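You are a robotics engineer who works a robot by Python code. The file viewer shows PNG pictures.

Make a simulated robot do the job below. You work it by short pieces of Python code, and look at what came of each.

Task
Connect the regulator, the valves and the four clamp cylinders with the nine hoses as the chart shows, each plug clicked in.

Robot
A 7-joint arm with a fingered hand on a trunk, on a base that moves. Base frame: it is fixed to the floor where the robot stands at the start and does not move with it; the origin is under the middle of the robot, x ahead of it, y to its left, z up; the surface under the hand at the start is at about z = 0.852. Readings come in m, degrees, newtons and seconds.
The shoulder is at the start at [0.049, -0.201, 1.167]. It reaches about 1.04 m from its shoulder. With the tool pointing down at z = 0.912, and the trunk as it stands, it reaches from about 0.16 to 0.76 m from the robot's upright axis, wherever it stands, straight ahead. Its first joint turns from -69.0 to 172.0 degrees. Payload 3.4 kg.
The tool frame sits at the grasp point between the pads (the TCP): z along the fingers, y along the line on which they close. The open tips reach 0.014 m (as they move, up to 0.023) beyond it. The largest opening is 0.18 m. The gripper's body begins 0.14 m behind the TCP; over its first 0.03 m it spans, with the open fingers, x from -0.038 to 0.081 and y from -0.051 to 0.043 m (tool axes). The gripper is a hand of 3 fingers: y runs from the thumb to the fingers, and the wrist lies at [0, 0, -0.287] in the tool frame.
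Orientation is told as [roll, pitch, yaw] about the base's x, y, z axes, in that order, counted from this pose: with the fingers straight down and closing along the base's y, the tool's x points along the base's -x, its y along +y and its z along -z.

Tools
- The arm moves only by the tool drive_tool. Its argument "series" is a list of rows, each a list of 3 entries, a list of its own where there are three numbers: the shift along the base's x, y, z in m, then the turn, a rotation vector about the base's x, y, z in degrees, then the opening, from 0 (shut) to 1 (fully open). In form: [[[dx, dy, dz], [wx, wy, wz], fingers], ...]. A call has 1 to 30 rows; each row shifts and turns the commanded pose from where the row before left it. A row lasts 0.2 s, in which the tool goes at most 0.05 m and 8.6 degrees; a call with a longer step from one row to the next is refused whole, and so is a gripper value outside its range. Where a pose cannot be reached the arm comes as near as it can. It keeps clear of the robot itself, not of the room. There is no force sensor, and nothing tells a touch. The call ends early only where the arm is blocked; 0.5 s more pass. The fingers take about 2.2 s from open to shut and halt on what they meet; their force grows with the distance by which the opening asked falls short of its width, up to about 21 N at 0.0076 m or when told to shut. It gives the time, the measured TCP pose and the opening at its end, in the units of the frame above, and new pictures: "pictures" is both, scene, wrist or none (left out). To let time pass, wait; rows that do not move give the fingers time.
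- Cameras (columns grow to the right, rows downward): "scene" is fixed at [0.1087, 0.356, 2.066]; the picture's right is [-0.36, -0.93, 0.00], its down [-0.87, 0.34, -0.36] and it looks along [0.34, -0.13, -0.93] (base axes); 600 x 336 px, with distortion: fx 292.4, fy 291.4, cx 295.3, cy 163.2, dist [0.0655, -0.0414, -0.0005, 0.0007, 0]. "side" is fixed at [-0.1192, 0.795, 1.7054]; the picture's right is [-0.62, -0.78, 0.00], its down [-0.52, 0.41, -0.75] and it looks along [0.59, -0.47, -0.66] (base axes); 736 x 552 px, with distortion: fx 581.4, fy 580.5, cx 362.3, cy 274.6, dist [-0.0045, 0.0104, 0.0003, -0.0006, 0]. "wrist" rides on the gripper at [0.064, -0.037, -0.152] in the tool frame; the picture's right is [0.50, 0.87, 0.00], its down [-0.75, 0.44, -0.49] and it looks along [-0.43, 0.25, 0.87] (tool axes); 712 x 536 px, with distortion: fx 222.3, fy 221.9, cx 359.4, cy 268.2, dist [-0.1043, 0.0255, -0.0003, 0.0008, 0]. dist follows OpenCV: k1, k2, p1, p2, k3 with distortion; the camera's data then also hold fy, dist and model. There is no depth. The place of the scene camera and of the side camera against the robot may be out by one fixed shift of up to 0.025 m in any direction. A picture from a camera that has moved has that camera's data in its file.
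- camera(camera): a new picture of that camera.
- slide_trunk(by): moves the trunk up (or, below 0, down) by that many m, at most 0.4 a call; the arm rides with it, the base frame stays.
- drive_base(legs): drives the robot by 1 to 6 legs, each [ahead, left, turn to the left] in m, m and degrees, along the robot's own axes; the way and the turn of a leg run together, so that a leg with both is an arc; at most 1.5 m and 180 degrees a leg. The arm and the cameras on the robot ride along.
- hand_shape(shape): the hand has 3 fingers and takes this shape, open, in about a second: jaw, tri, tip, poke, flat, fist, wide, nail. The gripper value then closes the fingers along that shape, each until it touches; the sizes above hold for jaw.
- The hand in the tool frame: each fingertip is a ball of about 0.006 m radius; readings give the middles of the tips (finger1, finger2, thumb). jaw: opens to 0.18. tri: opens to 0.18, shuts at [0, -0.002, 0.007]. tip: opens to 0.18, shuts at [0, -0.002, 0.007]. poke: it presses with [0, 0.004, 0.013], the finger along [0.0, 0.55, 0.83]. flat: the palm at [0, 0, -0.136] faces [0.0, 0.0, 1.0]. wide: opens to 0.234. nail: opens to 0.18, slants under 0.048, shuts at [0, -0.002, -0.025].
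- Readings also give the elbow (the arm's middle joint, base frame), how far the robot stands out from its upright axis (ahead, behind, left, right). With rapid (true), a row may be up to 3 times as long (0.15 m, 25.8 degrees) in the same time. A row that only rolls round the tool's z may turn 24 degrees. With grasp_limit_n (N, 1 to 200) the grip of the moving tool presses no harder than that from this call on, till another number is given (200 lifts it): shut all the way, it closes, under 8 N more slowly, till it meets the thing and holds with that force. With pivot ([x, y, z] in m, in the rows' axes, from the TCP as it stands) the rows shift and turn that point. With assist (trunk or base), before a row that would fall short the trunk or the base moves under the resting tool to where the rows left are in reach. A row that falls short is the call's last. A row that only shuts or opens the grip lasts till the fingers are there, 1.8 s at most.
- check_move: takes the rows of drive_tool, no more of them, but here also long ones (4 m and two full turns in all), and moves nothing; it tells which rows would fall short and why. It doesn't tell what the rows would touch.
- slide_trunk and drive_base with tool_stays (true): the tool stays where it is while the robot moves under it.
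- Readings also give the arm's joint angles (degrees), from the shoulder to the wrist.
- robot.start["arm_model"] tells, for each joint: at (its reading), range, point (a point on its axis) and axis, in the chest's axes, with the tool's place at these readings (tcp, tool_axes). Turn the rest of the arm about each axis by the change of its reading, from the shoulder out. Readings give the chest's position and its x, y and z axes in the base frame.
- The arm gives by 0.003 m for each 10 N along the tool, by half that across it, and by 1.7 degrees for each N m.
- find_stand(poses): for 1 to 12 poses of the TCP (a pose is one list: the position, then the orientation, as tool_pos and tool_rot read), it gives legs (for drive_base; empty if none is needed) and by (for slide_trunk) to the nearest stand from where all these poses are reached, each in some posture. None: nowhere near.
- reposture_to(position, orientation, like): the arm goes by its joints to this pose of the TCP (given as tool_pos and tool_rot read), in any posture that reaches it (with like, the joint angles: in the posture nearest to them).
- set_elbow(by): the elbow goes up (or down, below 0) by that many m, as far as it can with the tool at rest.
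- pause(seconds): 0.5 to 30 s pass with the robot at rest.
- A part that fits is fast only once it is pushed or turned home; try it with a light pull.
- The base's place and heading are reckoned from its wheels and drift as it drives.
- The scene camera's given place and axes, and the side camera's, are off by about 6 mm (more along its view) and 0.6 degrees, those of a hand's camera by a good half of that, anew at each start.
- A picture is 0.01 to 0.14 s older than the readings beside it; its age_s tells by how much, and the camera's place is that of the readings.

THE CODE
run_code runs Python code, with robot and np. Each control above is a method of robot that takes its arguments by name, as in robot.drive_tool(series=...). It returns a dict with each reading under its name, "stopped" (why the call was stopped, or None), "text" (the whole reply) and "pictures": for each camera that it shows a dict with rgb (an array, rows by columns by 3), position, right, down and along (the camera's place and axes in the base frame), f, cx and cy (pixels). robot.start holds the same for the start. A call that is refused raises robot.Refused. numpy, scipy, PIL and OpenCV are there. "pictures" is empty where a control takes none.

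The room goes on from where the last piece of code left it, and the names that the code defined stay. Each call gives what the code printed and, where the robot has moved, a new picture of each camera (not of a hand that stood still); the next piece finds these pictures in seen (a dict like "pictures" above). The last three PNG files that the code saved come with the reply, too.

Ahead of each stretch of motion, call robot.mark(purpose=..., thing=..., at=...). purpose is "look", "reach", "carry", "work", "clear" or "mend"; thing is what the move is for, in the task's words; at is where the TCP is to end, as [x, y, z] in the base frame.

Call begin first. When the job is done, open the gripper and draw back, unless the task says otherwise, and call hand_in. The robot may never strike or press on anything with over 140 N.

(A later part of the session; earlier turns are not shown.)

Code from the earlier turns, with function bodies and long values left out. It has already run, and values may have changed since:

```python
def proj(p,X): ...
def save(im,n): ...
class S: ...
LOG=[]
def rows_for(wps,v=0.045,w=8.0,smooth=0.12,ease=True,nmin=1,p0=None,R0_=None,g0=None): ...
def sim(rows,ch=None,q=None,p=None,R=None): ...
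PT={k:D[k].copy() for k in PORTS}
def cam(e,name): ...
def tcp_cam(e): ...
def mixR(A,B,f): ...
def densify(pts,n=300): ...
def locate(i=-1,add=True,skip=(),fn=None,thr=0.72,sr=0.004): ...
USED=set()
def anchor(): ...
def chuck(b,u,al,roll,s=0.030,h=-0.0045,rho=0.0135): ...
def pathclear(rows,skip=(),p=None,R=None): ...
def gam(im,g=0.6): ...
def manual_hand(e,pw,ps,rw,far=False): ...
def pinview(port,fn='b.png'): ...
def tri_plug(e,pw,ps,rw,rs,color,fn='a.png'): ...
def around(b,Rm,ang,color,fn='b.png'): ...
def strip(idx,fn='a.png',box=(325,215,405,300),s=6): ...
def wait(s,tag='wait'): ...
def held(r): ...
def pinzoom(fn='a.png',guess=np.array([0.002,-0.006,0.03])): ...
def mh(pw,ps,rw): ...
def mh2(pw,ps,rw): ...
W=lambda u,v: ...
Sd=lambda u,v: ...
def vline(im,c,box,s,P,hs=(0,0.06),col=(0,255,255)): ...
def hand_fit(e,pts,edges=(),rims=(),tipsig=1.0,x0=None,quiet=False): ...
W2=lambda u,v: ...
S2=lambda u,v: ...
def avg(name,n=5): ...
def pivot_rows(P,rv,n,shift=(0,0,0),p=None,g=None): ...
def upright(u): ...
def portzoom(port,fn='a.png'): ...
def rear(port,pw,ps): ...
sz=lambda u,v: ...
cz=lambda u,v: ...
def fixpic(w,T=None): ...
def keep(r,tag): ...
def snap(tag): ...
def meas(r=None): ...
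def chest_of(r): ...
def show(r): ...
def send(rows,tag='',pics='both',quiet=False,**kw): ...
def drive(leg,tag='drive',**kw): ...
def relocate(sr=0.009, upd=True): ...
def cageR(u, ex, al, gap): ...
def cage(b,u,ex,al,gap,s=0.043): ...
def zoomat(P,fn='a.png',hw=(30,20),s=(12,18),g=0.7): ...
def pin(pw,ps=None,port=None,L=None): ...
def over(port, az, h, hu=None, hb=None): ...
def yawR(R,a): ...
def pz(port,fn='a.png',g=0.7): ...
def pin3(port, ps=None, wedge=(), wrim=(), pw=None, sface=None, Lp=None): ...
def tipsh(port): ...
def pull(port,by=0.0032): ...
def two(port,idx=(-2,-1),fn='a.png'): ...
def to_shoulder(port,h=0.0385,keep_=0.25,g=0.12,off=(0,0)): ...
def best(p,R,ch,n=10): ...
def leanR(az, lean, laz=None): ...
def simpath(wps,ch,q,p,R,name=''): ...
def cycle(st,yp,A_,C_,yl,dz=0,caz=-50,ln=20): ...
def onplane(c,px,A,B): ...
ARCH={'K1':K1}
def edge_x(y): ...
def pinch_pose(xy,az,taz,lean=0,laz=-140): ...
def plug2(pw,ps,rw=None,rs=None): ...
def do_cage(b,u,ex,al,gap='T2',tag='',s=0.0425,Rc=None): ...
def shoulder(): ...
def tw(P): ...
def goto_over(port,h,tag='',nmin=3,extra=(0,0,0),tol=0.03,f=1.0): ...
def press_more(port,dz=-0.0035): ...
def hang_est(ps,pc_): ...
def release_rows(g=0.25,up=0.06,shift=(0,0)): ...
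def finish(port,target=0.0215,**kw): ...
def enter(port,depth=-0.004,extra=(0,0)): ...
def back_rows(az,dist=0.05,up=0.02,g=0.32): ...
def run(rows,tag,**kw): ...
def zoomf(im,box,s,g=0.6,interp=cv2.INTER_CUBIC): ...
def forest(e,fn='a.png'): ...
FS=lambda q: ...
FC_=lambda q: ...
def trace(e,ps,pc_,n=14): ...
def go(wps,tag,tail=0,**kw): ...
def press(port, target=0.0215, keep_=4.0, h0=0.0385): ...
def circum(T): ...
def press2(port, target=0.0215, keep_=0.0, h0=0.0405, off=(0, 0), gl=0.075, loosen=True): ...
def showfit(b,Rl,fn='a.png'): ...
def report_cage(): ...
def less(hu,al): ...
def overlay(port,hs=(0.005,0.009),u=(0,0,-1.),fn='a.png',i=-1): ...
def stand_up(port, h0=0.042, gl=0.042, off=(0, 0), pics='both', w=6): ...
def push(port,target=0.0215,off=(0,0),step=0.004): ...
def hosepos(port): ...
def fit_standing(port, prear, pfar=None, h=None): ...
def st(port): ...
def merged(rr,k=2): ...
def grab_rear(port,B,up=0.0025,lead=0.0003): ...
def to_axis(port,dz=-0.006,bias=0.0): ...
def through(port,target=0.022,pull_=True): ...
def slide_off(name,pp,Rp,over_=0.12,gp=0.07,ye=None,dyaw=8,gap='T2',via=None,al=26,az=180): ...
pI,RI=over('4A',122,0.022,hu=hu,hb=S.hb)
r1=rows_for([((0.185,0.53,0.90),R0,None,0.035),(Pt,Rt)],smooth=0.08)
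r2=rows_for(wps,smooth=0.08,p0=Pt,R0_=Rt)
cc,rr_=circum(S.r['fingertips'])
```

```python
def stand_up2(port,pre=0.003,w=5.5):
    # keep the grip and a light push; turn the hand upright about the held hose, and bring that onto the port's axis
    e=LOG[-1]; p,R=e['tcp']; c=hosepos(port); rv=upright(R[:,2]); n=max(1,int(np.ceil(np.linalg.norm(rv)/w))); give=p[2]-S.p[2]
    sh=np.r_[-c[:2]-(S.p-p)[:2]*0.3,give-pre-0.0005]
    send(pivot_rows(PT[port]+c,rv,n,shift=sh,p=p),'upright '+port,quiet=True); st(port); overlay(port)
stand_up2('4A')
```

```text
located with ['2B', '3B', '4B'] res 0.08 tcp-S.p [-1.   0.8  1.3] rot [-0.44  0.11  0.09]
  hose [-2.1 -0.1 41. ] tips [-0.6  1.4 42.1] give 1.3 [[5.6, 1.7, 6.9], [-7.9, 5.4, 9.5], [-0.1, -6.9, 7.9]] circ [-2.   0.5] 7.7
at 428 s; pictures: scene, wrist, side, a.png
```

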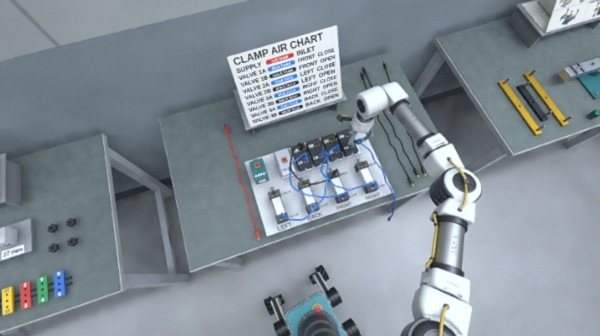

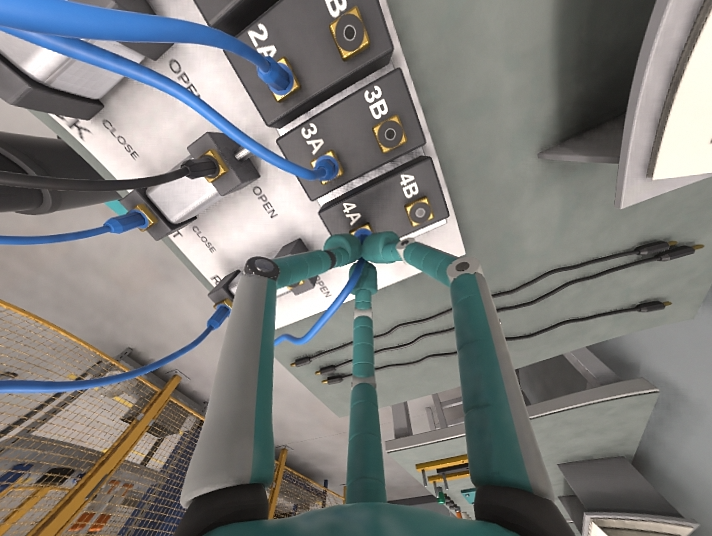

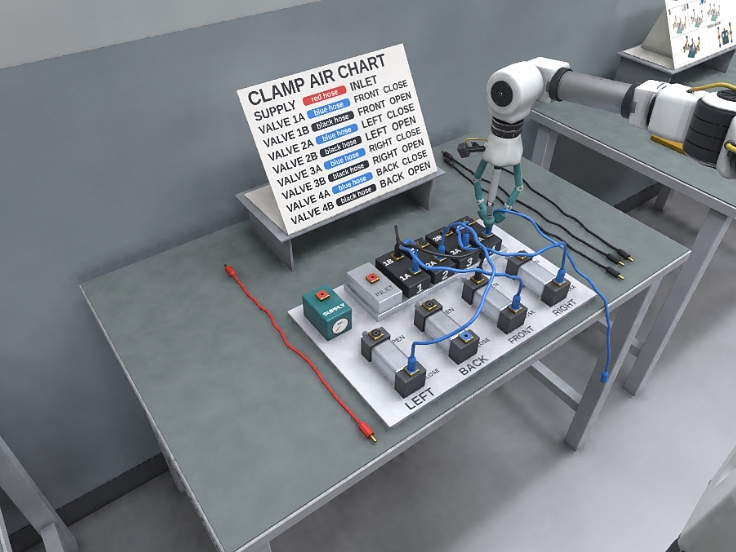

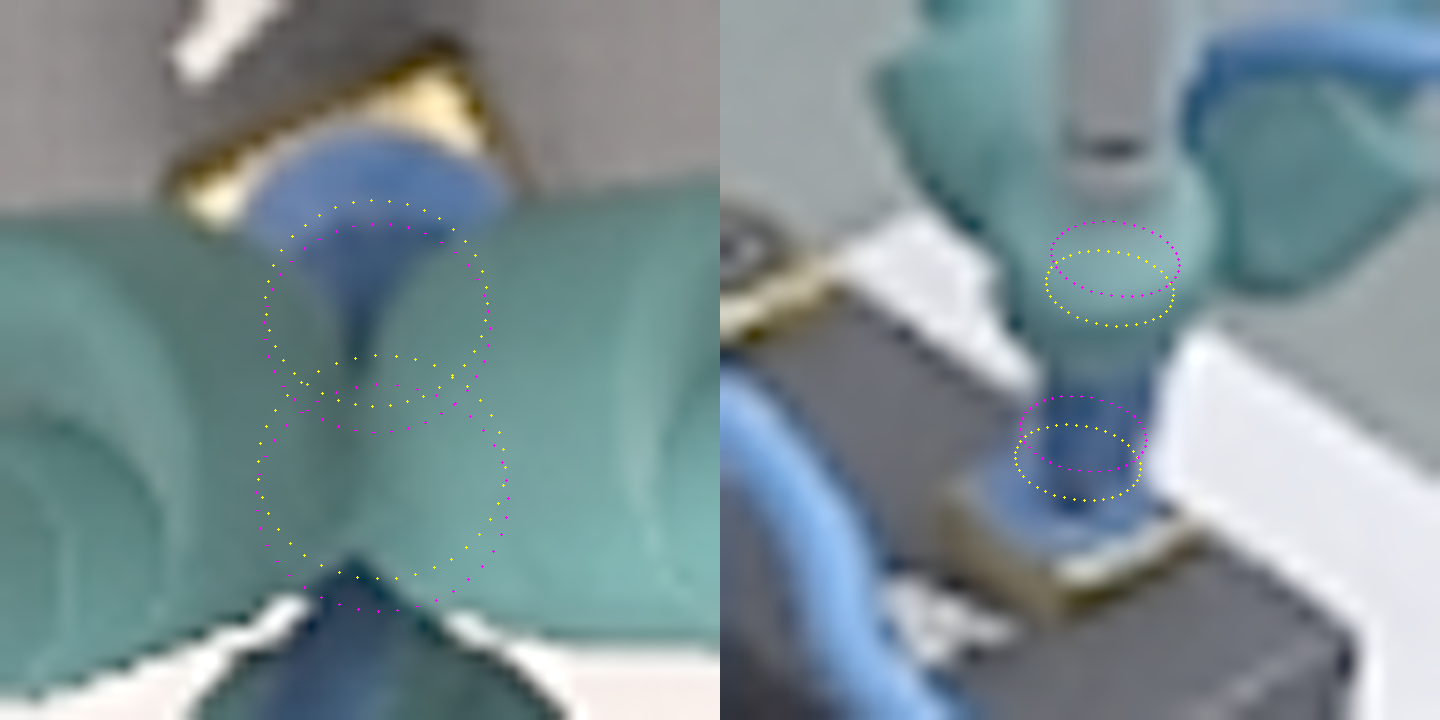

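```python
to_axis('4A',dz=-0.008); overlay('4A')
```

```text
located with ['2B', '3B', '4B'] res 0.11 tcp-S.p [-0.6  2.   6. ] rot [-0.32 -0.01  0.16]
  hose [ 0.5  1.2 37.7] tips [ 1.9  2.7 38.7] give 6.0 [[5.6, 1.7, 6.9], [-7.9, 5.4, 9.5], [-0.1, -6.9, 7.9]] circ [-2.   0.5] 7.7
at 431 s; pictures: scene, wrist, side, a.png
```

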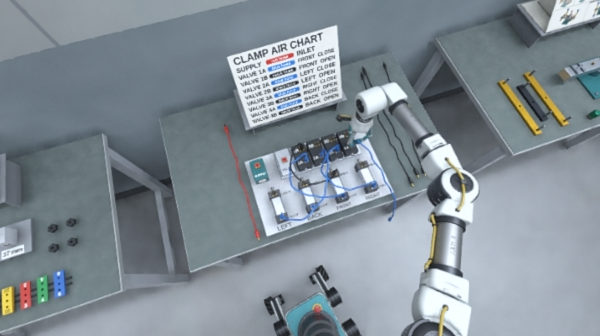

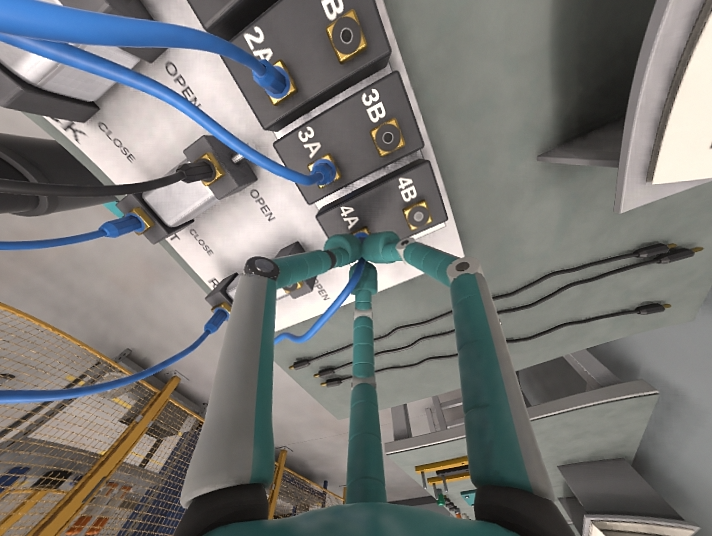

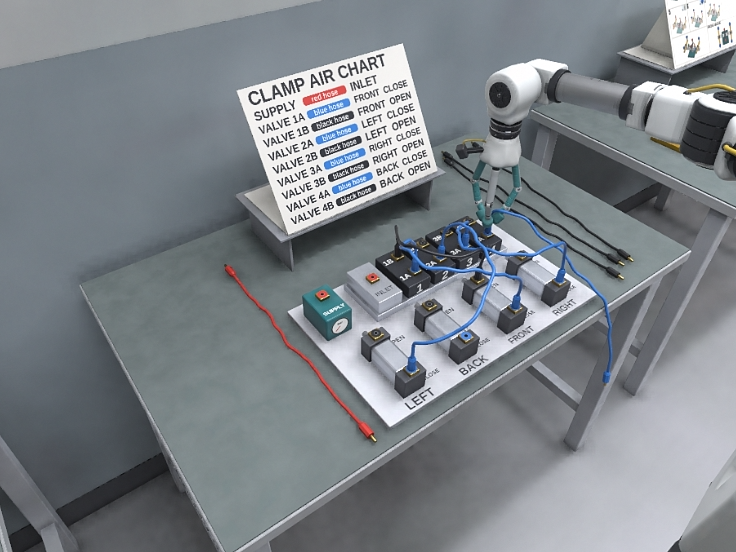

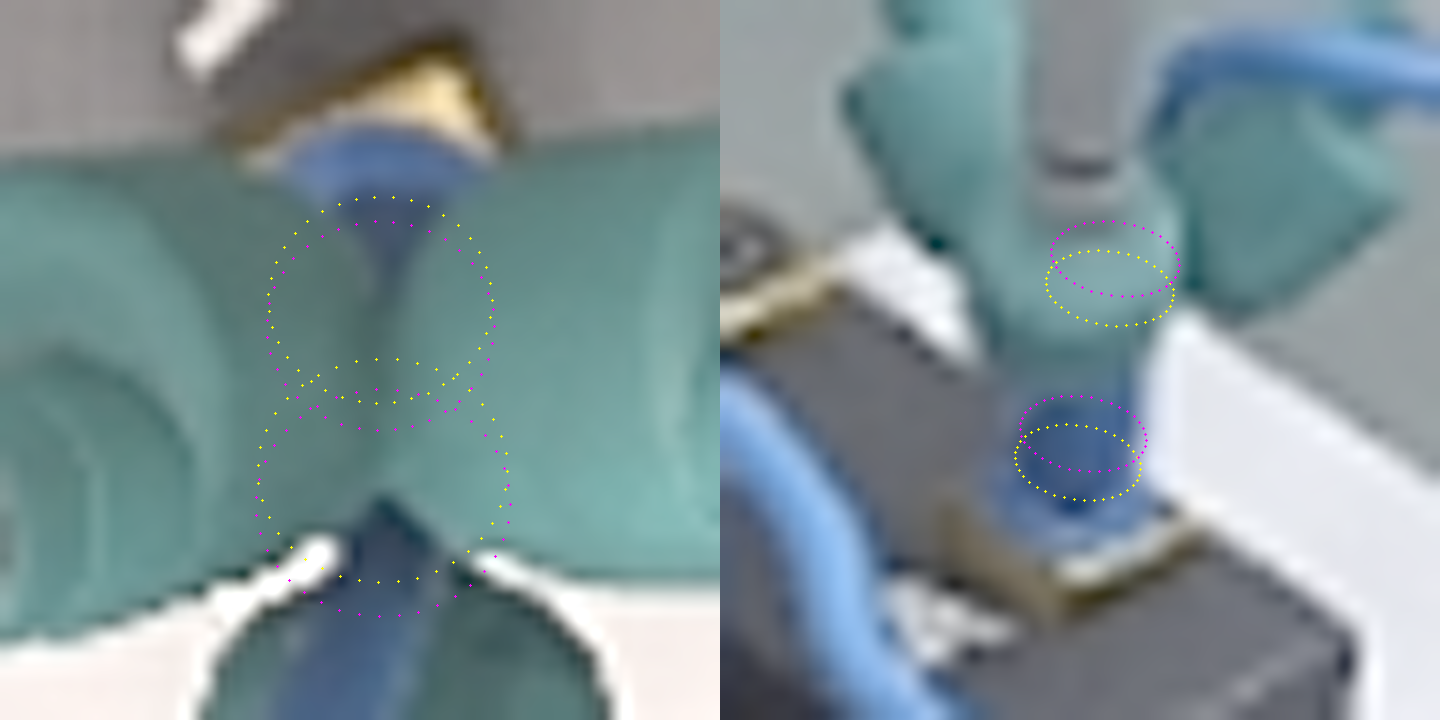

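```python
through('4A',target=0.0225)
```

```text
located with ['2B', '3B', '4B'] res 0.15 tcp-S.p [-1.4  2.6 10.5] rot [-0.21 -0.31  0.15]
  hose [-0.8  0.9 32.8] tips [ 0.7  2.4 33. ] give 10.5 [[5.6, 1.8, 6.2], [-8.1, 5.3, 7.6], [-0.1, -6.9, 7.9]] circ [-2.   0.6] 7.7
  located with ['2B', '3B', '4B'] res 0.04 tcp-S.p [-1.1  1.4 -2.2] rot [-0.23  0.15  0.16]
  pulled: tips [ 0.9  1.3 36.4] give -2.2 mm
[[5.6, 1.4, 7.0], [-7.9, 5.7, 8.9], [-0.1, -6.9, 7.9]]
at 433 s; pictures: scene, wrist, side, b.png, a.png
```

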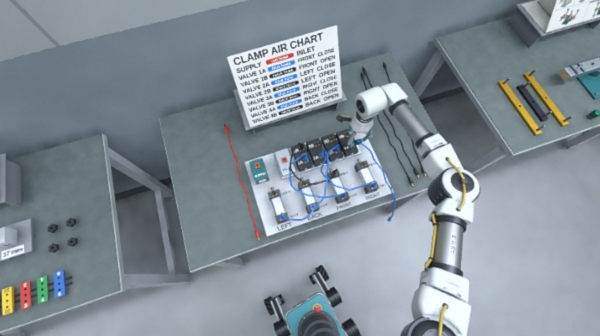

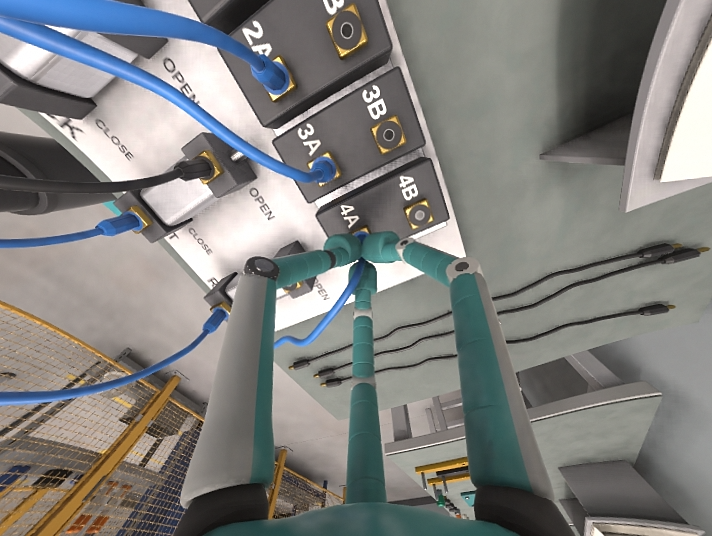

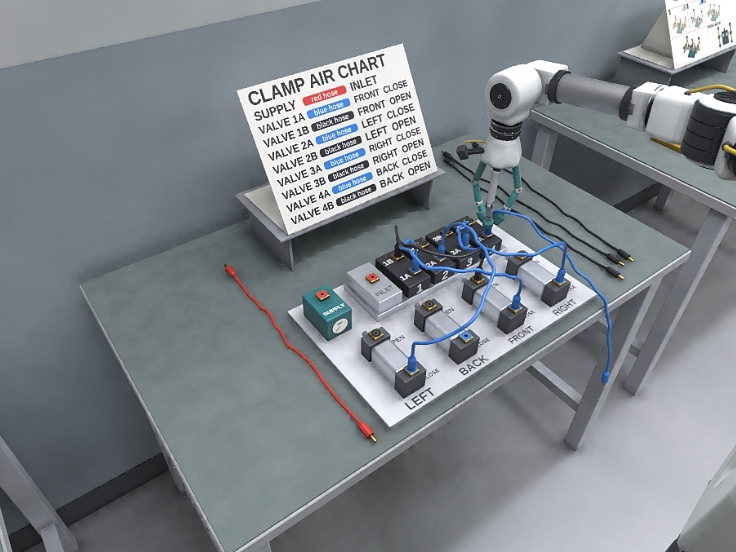

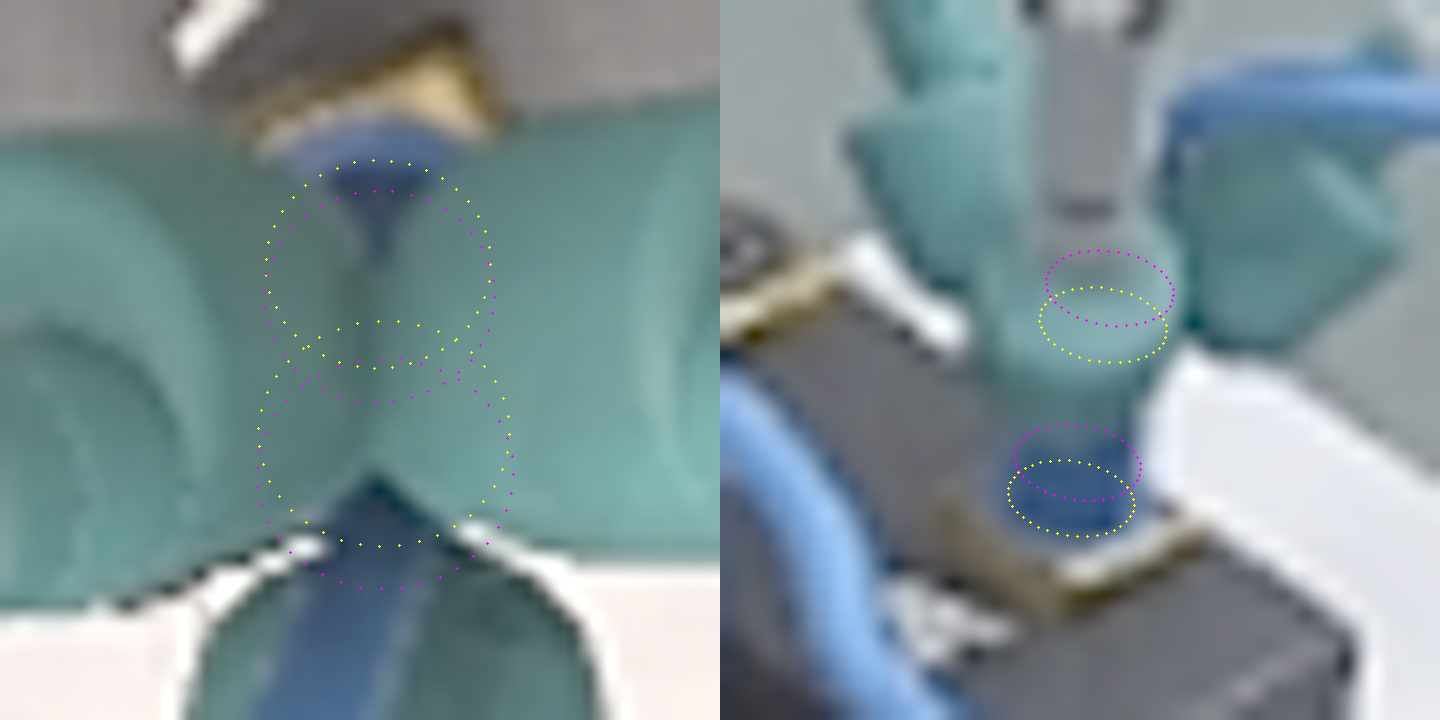

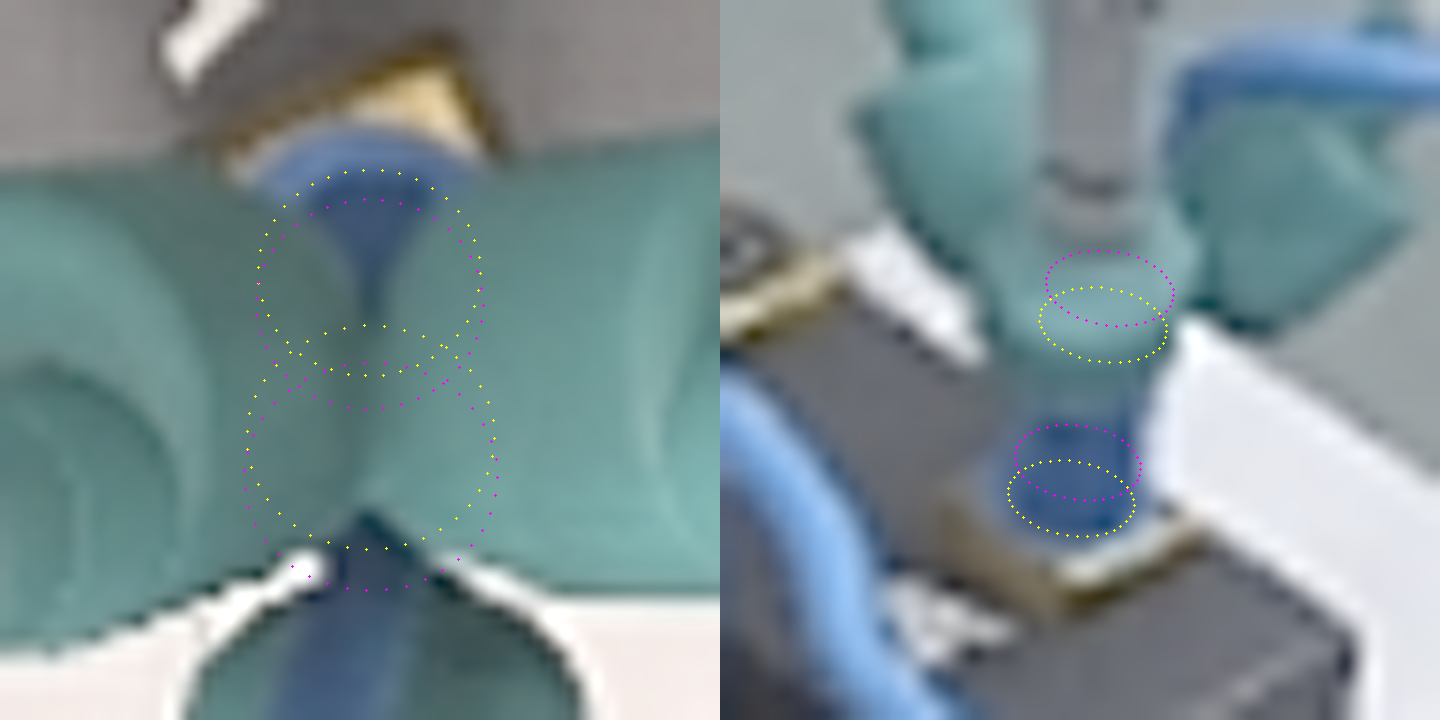

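```python
USED.add('4A'); anchor(); Rk=S.R.copy(); e=snap('look'); 
A=zoomf(e['pics']['side']['rgb'],(576,340,636,400),10,0.75); B_=zoomf(e['pics']['scene']['rgb'],(365,190,415,240),12,0.75); save(np.hstack([A,B_]),'b.png')
def forest(e,fn='a.png'):
    A=zoomf(e['pics']['side']['rgb'],(370,200,590,375),4,0.75); B=zoomf(e['pics']['scene']['rgb'],(270,130,390,230),7,0.75); save(np.hstack([A,B]),fn)
FS=lambda ps:(np.array(ps,float)+.5)/4-.5+[370,200]
FC_=lambda ps:(np.array(ps,float)-[880,0]+.5)/7-.5+[270,130]
forest(e)
```

```text
at 433 s; pictures: b.png, a.png
```

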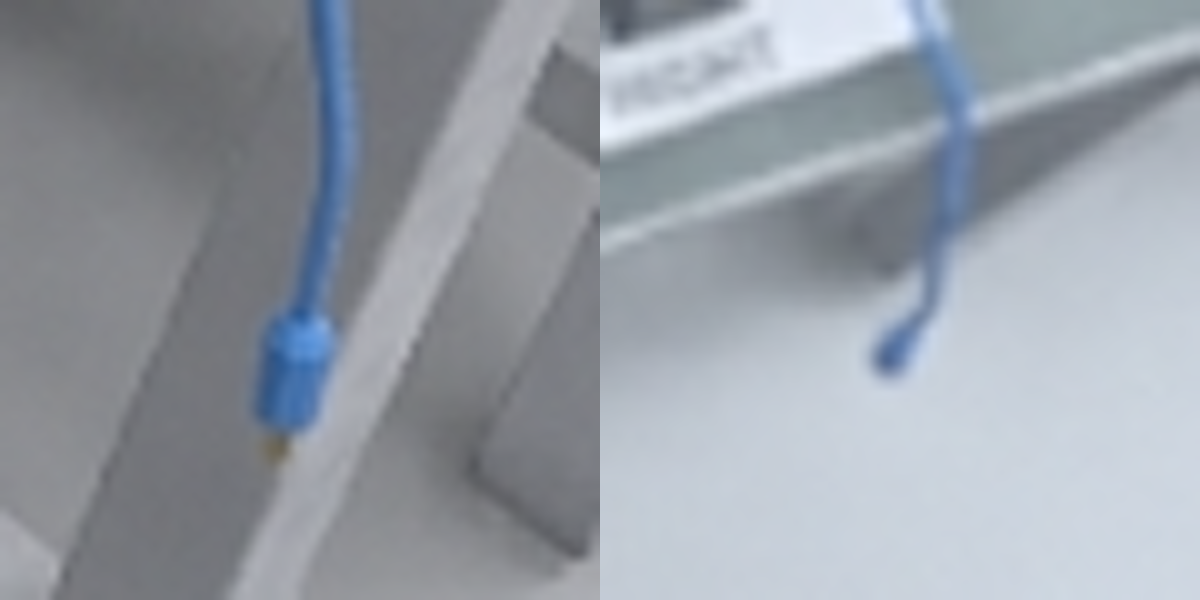

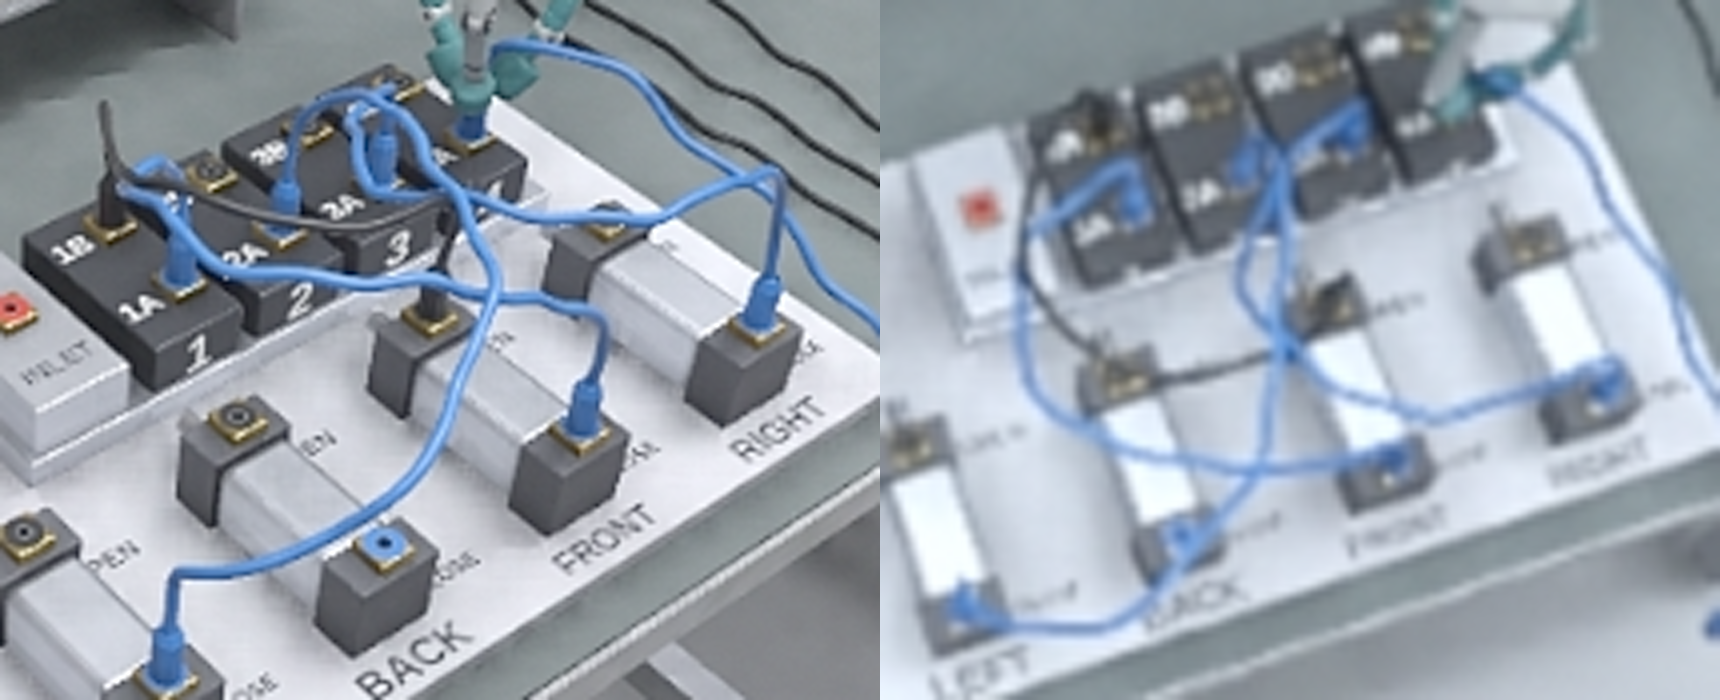

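```python
e=LOG[-1]
ARCH['B2']=trace(e,[(167,635),(175,575),(240,570),(330,540),(410,480),(465,370),(495,275),(465,195),(420,140),(385,98),(330,100),(298,125),(287,185)],[(965,600),(975,615),(1040,628),(1120,622),(1200,545),(1255,475),(1275,380),(1282,270),(1280,170),(1262,140),(1245,150)])
ARCH['B1']=trace(e,[(180,235),(183,190),(160,160),(125,185),(165,220),(225,272),(330,275),(420,280),(520,298),(595,312),(600,350),(587,390)],[(1135,195),(1130,172),(1080,190),(1030,235),(1020,320),(1040,405),(1110,445),(1200,462),(1300,467),(1390,455),(1385,465)])
ARCH['K1']=trace(e,[(115,180),(103,105),(118,165),(170,185),(240,215),(330,230),(400,222),(445,205),(440,260)],[(1100,115),(1090,95),(1040,160),(1025,270),(1075,335),(1140,380),(1230,368),(1300,335),(1340,290),(1330,300)])
ARCH['B3']=trace(e,[(383,145),(388,95),(352,115),(365,175),(420,195),(520,215),(620,220),(700,195),(775,172),(778,230),(768,285)],[(1350,130),(1360,105),(1290,155),(1245,250),(1250,310),(1300,365),(1370,400),(1440,418),(1530,392),(1610,368),(1605,385)])
for k in ARCH:
    X=densify(ARCH[k],200) if ARCH[k].shape[1]==2 else ARCH[k]
    print(k,np.round(ARCH[k],3).tolist())
import matplotlib
matplotlib.use('Agg')
```

```text
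length 0.561
  length 0.508
  length 0.476
  length 0.515
K1 [[0.575, 0.161, 0.955], [0.567, 0.171, 0.989], [0.553, 0.188, 1.018], [0.529, 0.211, 1.033], [0.501, 0.232, 1.043], [0.47, 0.246, 1.055], [0.435, 0.245, 1.066], [0.401, 0.232, 1.065], [0.377, 0.206, 1.064], [0.372, 0.171, 1.057], [0.377, 0.14, 1.04], [0.389, 0.117, 1.015], [0.404, 0.095, 0.989], [0.417, 0.081, 0.959]]
B3 [[0.51, 0.024, 0.949], [0.51, 0.04, 0.977], [0.493, 0.071, 0.995], [0.472, 0.101, 1.011], [0.444, 0.126, 1.02], [0.409, 0.14, 1.033], [0.373, 0.138, 1.046], [0.341, 0.115, 1.047], [0.315, 0.086, 1.05], [0.305, 0.048, 1.053], [0.31, 0.011, 1.04], [0.313, -0.02, 1.016], [0.314, -0.036, 0.98], [0.316, -0.046, 0.942]]
B2 [[0.335, 0.335, 0.941], [0.321, 0.334, 0.981], [0.294, 0.308, 1.001], [0.279, 0.276, 1.025], [0.273, 0.258, 1.063], [0.286, 0.228, 1.081], [0.306, 0.195, 1.063], [0.334, 0.165, 1.06], [0.372, 0.144, 1.06], [0.409, 0.124, 1.051], [0.446, 0.105, 1.041], [0.481, 0.094, 1.019], [0.508, 0.093, 0.985], [0.522, 0.087, 0.945]]
B1 [[0.523, 0.158, 0.944], [0.52, 0.169, 0.98], [0.509, 0.193, 1.009], [0.494, 0.224, 1.027], [0.467, 0.247, 1.043], [0.434, 0.26, 1.059], [0.397, 0.268, 1.067], [0.362, 0.253, 1.072], [0.339, 0.223, 1.072], [0.324, 0.19, 1.058], [0.316, 0.156, 1.041], [0.316, 0.124, 1.019], [0.315, 0.099, 0.99], [0.316, 0.091, 0.952]]
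Traceback (most recent call last):
  File "code215", line 9, in <module>
    import matplotlib
ModuleNotFoundError: No module named 'matplotlib'
at 433 s; pictures: none, as the robot has not moved
```

```python
M=hang_est((604.8,378),(389,218.9))
def to_hang(port,M,mids,u=(-0.2,0,-0.98),al=21,ex=(1,0,0),tag='',go_=True,g=0.25):
    u=np.array(u,float); u/=np.linalg.norm(u); pc,Rc=cage(M+0.024*u,u,ex,al,'T2'); exu=np.array(ex,float)/np.linalg.norm(ex); pre=pc-0.024*exu+[0,0,0.03]
    rows,p1=release_rows(g=g); R0=S.R.copy()
    a0=np.degrees(np.arctan2(-R0[1,1],-R0[0,1])); a1=np.degrees(np.arctan2(-Rc[1,1],-Rc[0,1])); da=(a1-a0+270)%360-270
    wps=[(p1+[0,0,0.04],R0,g,0.025)]+[(P,mixR(yawR(R0,da*f),yawR(Rc,da*(f-1)),f**2),g-0.05*f) for P,f in mids]+[(pre-0.045*exu+[0,0,0.05],Rc,0.2),(pre,Rc,0.2,0.025)]
    rr=rows+rows_for(wps,p0=p1,g0=g,smooth=0.1); pathclear(rr); sim(rr)
    o=robot.check_move(series=merged(rr)+[[(pc-pre).tolist(),[0,0,0],0.2]]); print(len(rr),o['text'][:60] if 'every row' in o['text'] else o['text'][:700])
    if 'every row' in o['text'] and go_:
        k=max(6,len(rr)+1-30)
        robot.mark(purpose='clear',thing='plug in '+port,at=[float(v) for v in mids[0][0]])
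        send(rr[:k],'',pics=None,quiet=True)
        robot.mark(purpose='reach',thing='hanging plug of the hose from '+port,at=pre.tolist())
        send(rr[k:]+[[[0,0,0],[0,0,0],0.2]],'pre hang '+tag)
        e=LOG[-1]; e['cam']=cam(e,'wrist'); e['tcp']=tcp_cam(e); zoomat(M,hw=(45,30),s=(8,12))
to_hang('4A',M,[((0.43,-0.12,1.05),0.12),((0.27,-0.15,1.03),0.42),((0.14,-0.15,0.93),0.72)],tag='b4',go_=False)
```

```text
hanging plug middle [ 0.189  -0.1459  0.6459] [[-0.0, -0.0], [0.0, 0.0]]
  least clearance 28.3 mm ('p4A', 24) row 0 of 31
sim n 31 q [  55.   86. -116.   90. -101.   20.   80.] worst 0.0002 margin 23 elbow [-0.03 -0.22  1.3 ]
31 every row is in reach
fingertips at the last pose, as now be
at 433 s; pictures: scene, wrist, side
```

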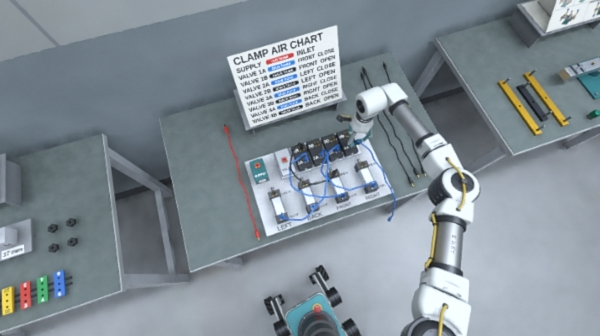

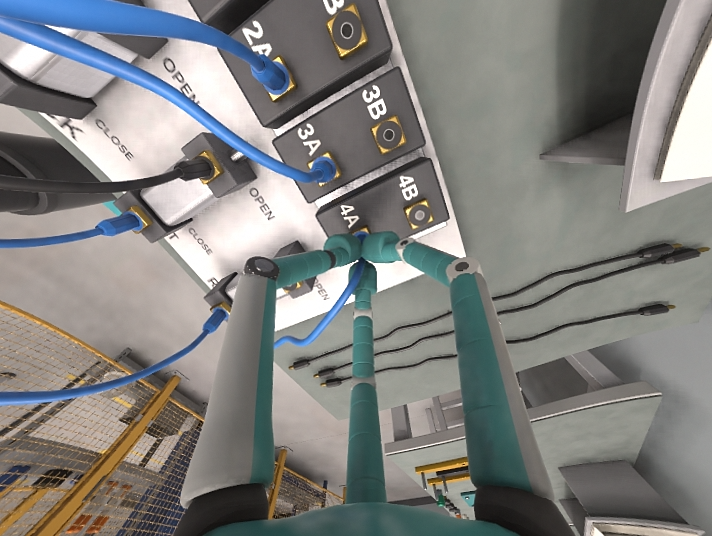

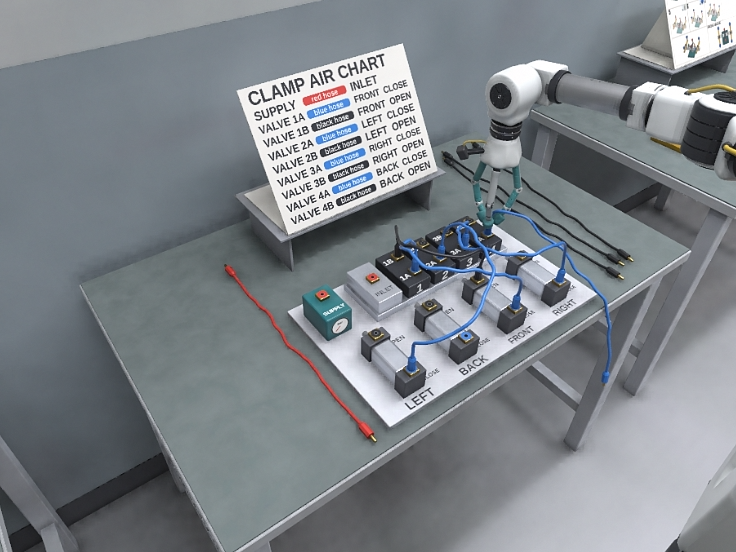

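```python
to_hang('4A',M,[((0.43,-0.12,1.05),0.12),((0.27,-0.15,1.03),0.42),((0.14,-0.15,0.93),0.72)],tag='b4')
```

```text
least clearance 28.3 mm ('p4A', 24) row 0 of 31
sim n 31 q [  55.   86. -116.   90. -101.   20.   80.] worst 0.0002 margin 23 elbow [-0.03 -0.22  1.3 ]
31 every row is in reach
fingertips at the last pose, as now be
t 441.5 stop None pos [ 0.1698 -0.1462  0.7037] err [ 2.1 -0.2  2.3] rot [-15.    4.4  30.9] w 0.0369 q [61, 86, -122, 90, -102, 20, 81] tips [[20.8, 11.0, 6.9], [-22.3, 11.4, 7.0], [0.2, -24.9, 7.2]]
at 442 s; pictures: scene, wrist, side, a.png
```

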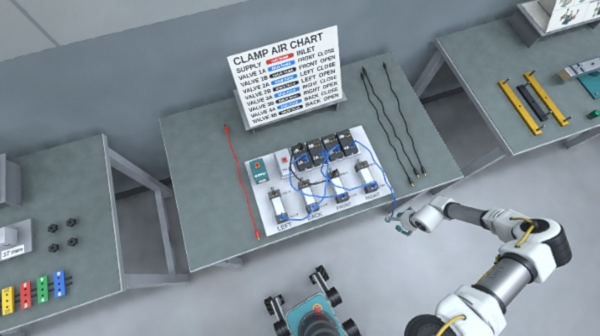

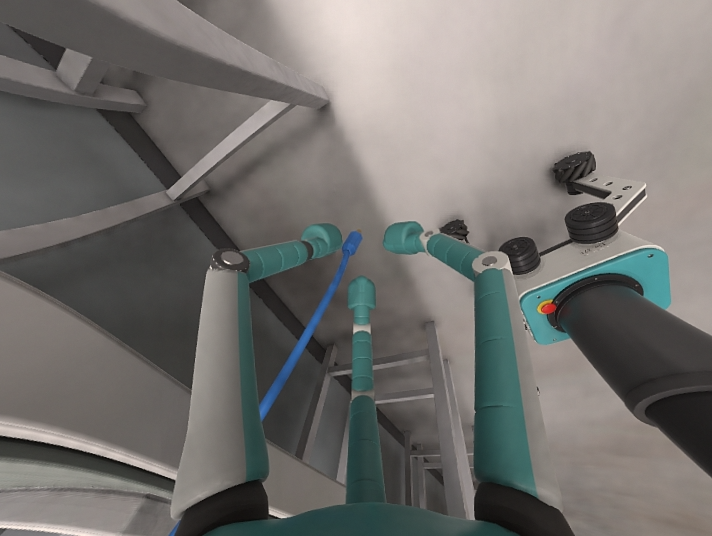

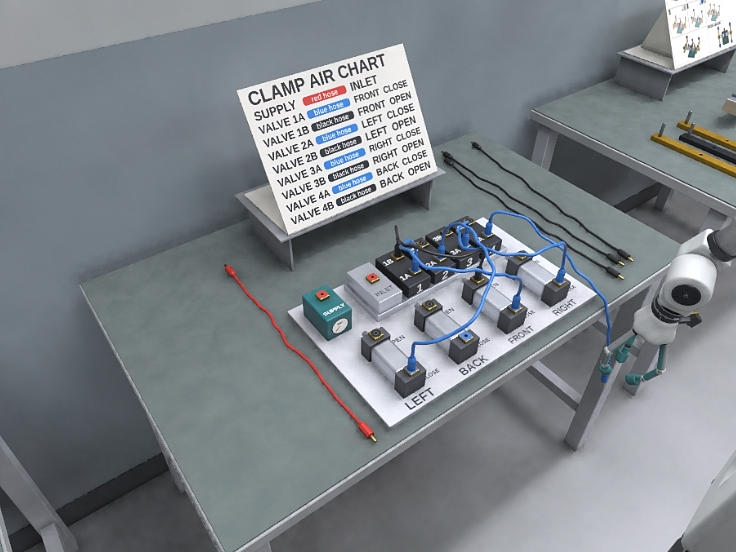

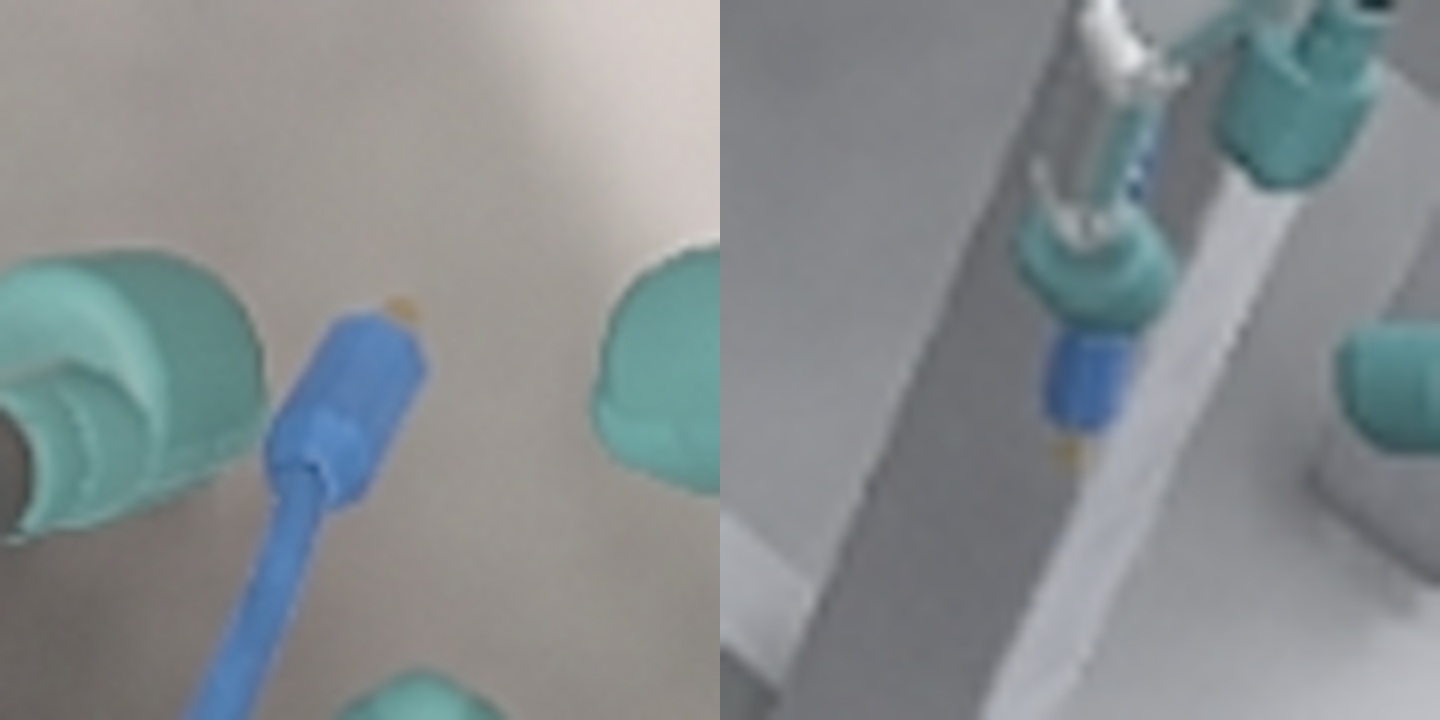

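```python
S.az0,S.pit0=180,80
bh,uh=plug2((401,313),(1067,452),rw=(303,482))
e=LOG[-1]; p,R=e['tcp']; print(R.T@(bh-p),R.T@uh)
cs=cam(e,'side'); print((proj(cs,bh-0.042*uh)[0]+.5-S.bx[1][:2])*12+[720,0])
for t in np.array(e['r']['fingertips']): print((proj(cs,p+R@t)[0]+.5-S.bx[1][:2])*12+[720,0])
```

```text
ball [ 0.1883 -0.1442  0.6264] az 182 pitch 81 res [0.5, -0.2, -0.6, -0.8, -0.0, -0.0, 0.0, 0.0]
[-0.0047  0.0001  0.0796] [0.279  0.156  0.9475]
[1093.6934  289.2736]
[1362.8769  344.5295]
[1126.5433  259.0376]
[1265.9381  152.3635]
at 442 s; pictures: none, as the robot has not moved
```

```python
bh2,uh2=plug2((401,313),(1057,444),rw=(303,482)); print(R.T@(bh2-p),R.T@uh2)
```

```text
ball [ 0.1889 -0.144   0.6259] az 182 pitch 81 res [-0.5, 0.2, 0.6, 0.8, -0.0, -0.0, 0.0, 0.0]
[-0.0053 -0.0001  0.0802] [0.27   0.151  0.9509]
at 442 s; pictures: none, as the robot has not moved
```

```python
bh=(bh+bh2)/2
do_cage(bh,uh,[1,0,0],20,tag='b4b',Rc=S.R.copy(),s=0.0435); report_cage(); pz(None)
```

```text
least clearance 33.0 mm ('table', 72) row 4 of 7
t 444.1 stop None pos [ 0.192  -0.1414  0.6753] err [-2.6  2.4 -0.7] rot [-15.    4.4  30.9] w 0.0017 q [59, 80, -122, 84, -97, 18, 79] tips [[6.5, 2.8, 6.2], [-8.0, 5.5, 8.2], [1.0, -7.7, 7.8]]
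  rho [7.2 9.5 8. ]
  tips [[6.5, 2.8, 6.2], [-8.0, 5.5, 8.2], [1.0, -7.7, 7.8]] circ [-1.5  0.3] 8.4
  predicted ball px [409 279]  predicted ball px [1088  450]
at 444 s; pictures: scene, wrist, side, a.png
```

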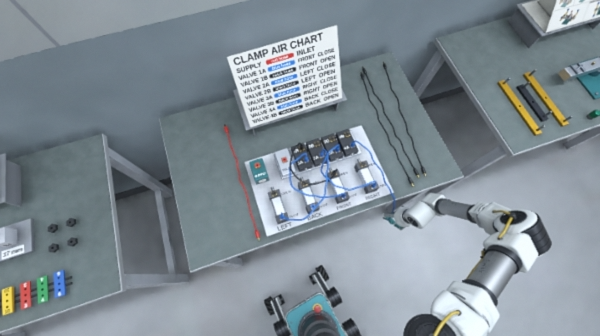

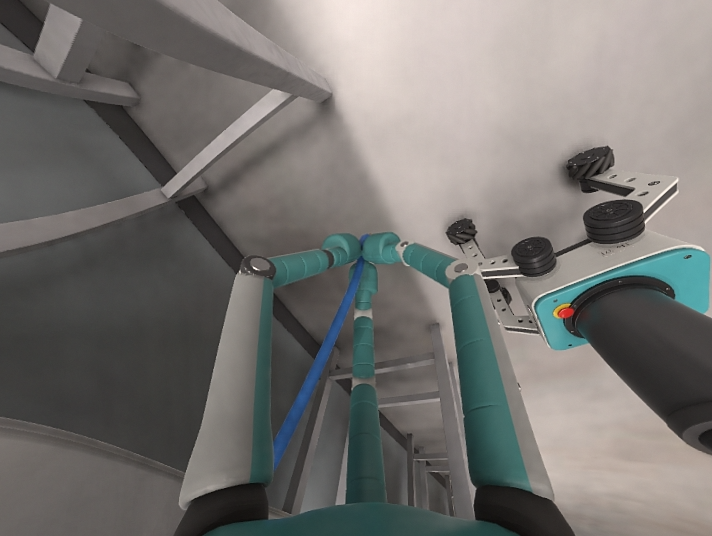

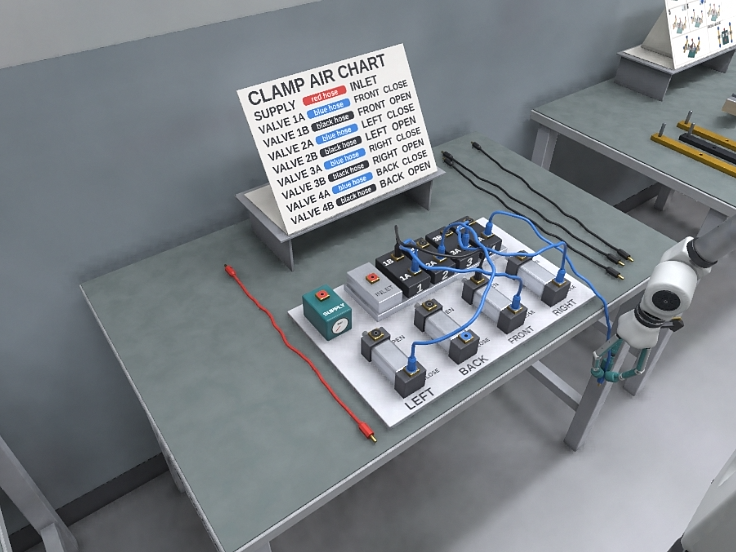

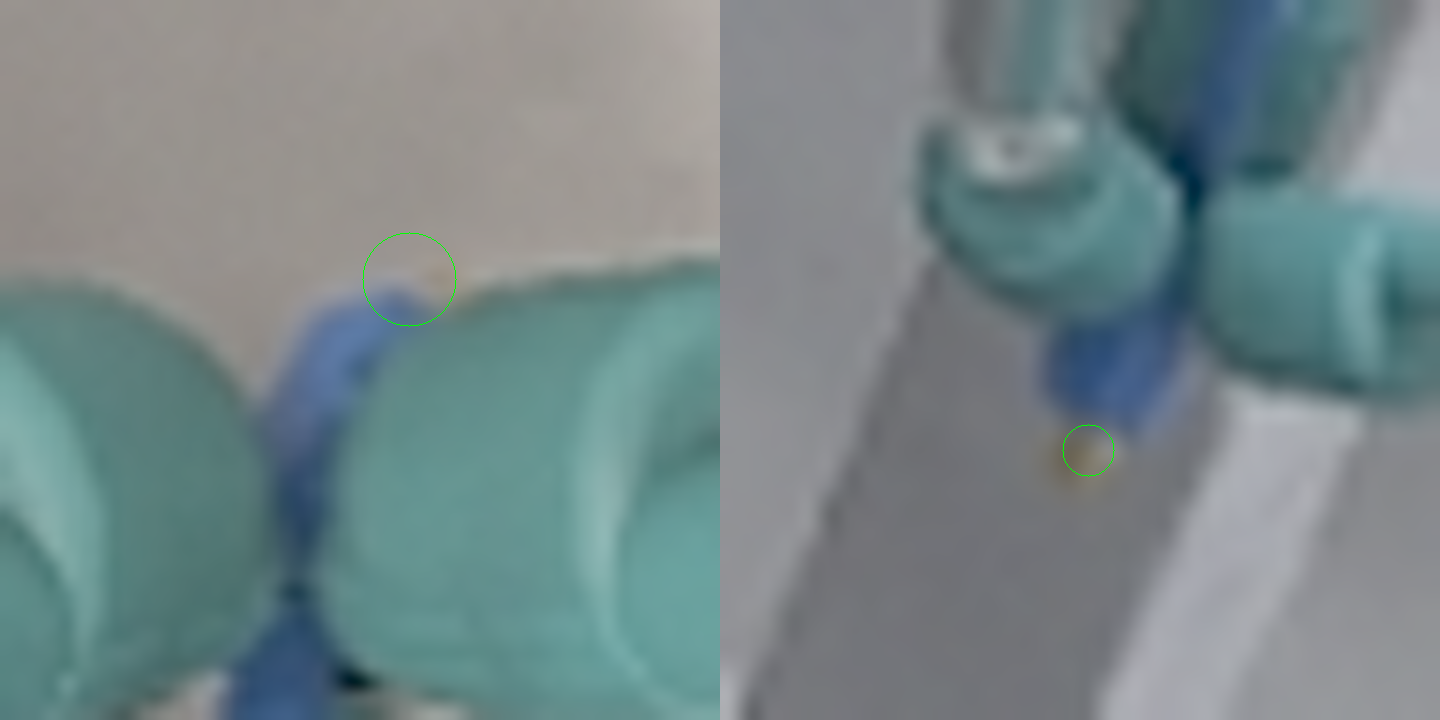

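```python
S.hu=np.array([0.12,0.12,0.985]); S.hu/=np.linalg.norm(S.hu); S.L=0.0465; S.hb=np.array([0,0,0.007])+S.L*S.hu
pI,RI=over('BC',-85,0.02); R0=S.R.copy()
wps=[((0.165,-0.14,0.78),R0,None,0.035),((0.18,-0.13,1.02),leanR(-55,5,180)),((0.26,-0.04,1.18),leanR(-60,0)),((0.255,0.12,1.185),leanR(-78,3,150)),((0.235,0.175,1.06),RI,None,0.035),((0.25,0.185,1.0),RI,None,0.03),(pI+[-0.02,-0.004,0.008],RI,None,0.025),(pI,RI,None,0.015)]
rr=rows_for(wps,smooth=0.08); pathclear(rr); sim(rr); print(len(rr))
o=robot.check_move(series=merged(rr)+[[[0,0,-0.04],[0,0,0],S.g]]); print(o['text'][:600])
```

```text
least clearance 35.4 mm ('table', 65) row 0 of 28
sim n 28 q [  77.   53.  -85.  110. -109.   91.  149.] worst 0.0001 margin 5 elbow [ 0.17 -0.1   1.29]
28
every row is in reach
fingertips at the last pose, as now bent (base frame): [[0.323, 0.208, 0.931], [0.336, 0.211, 0.931], [0.33, 0.198, 0.932]]
at 444 s; pictures: scene, wrist, side
```

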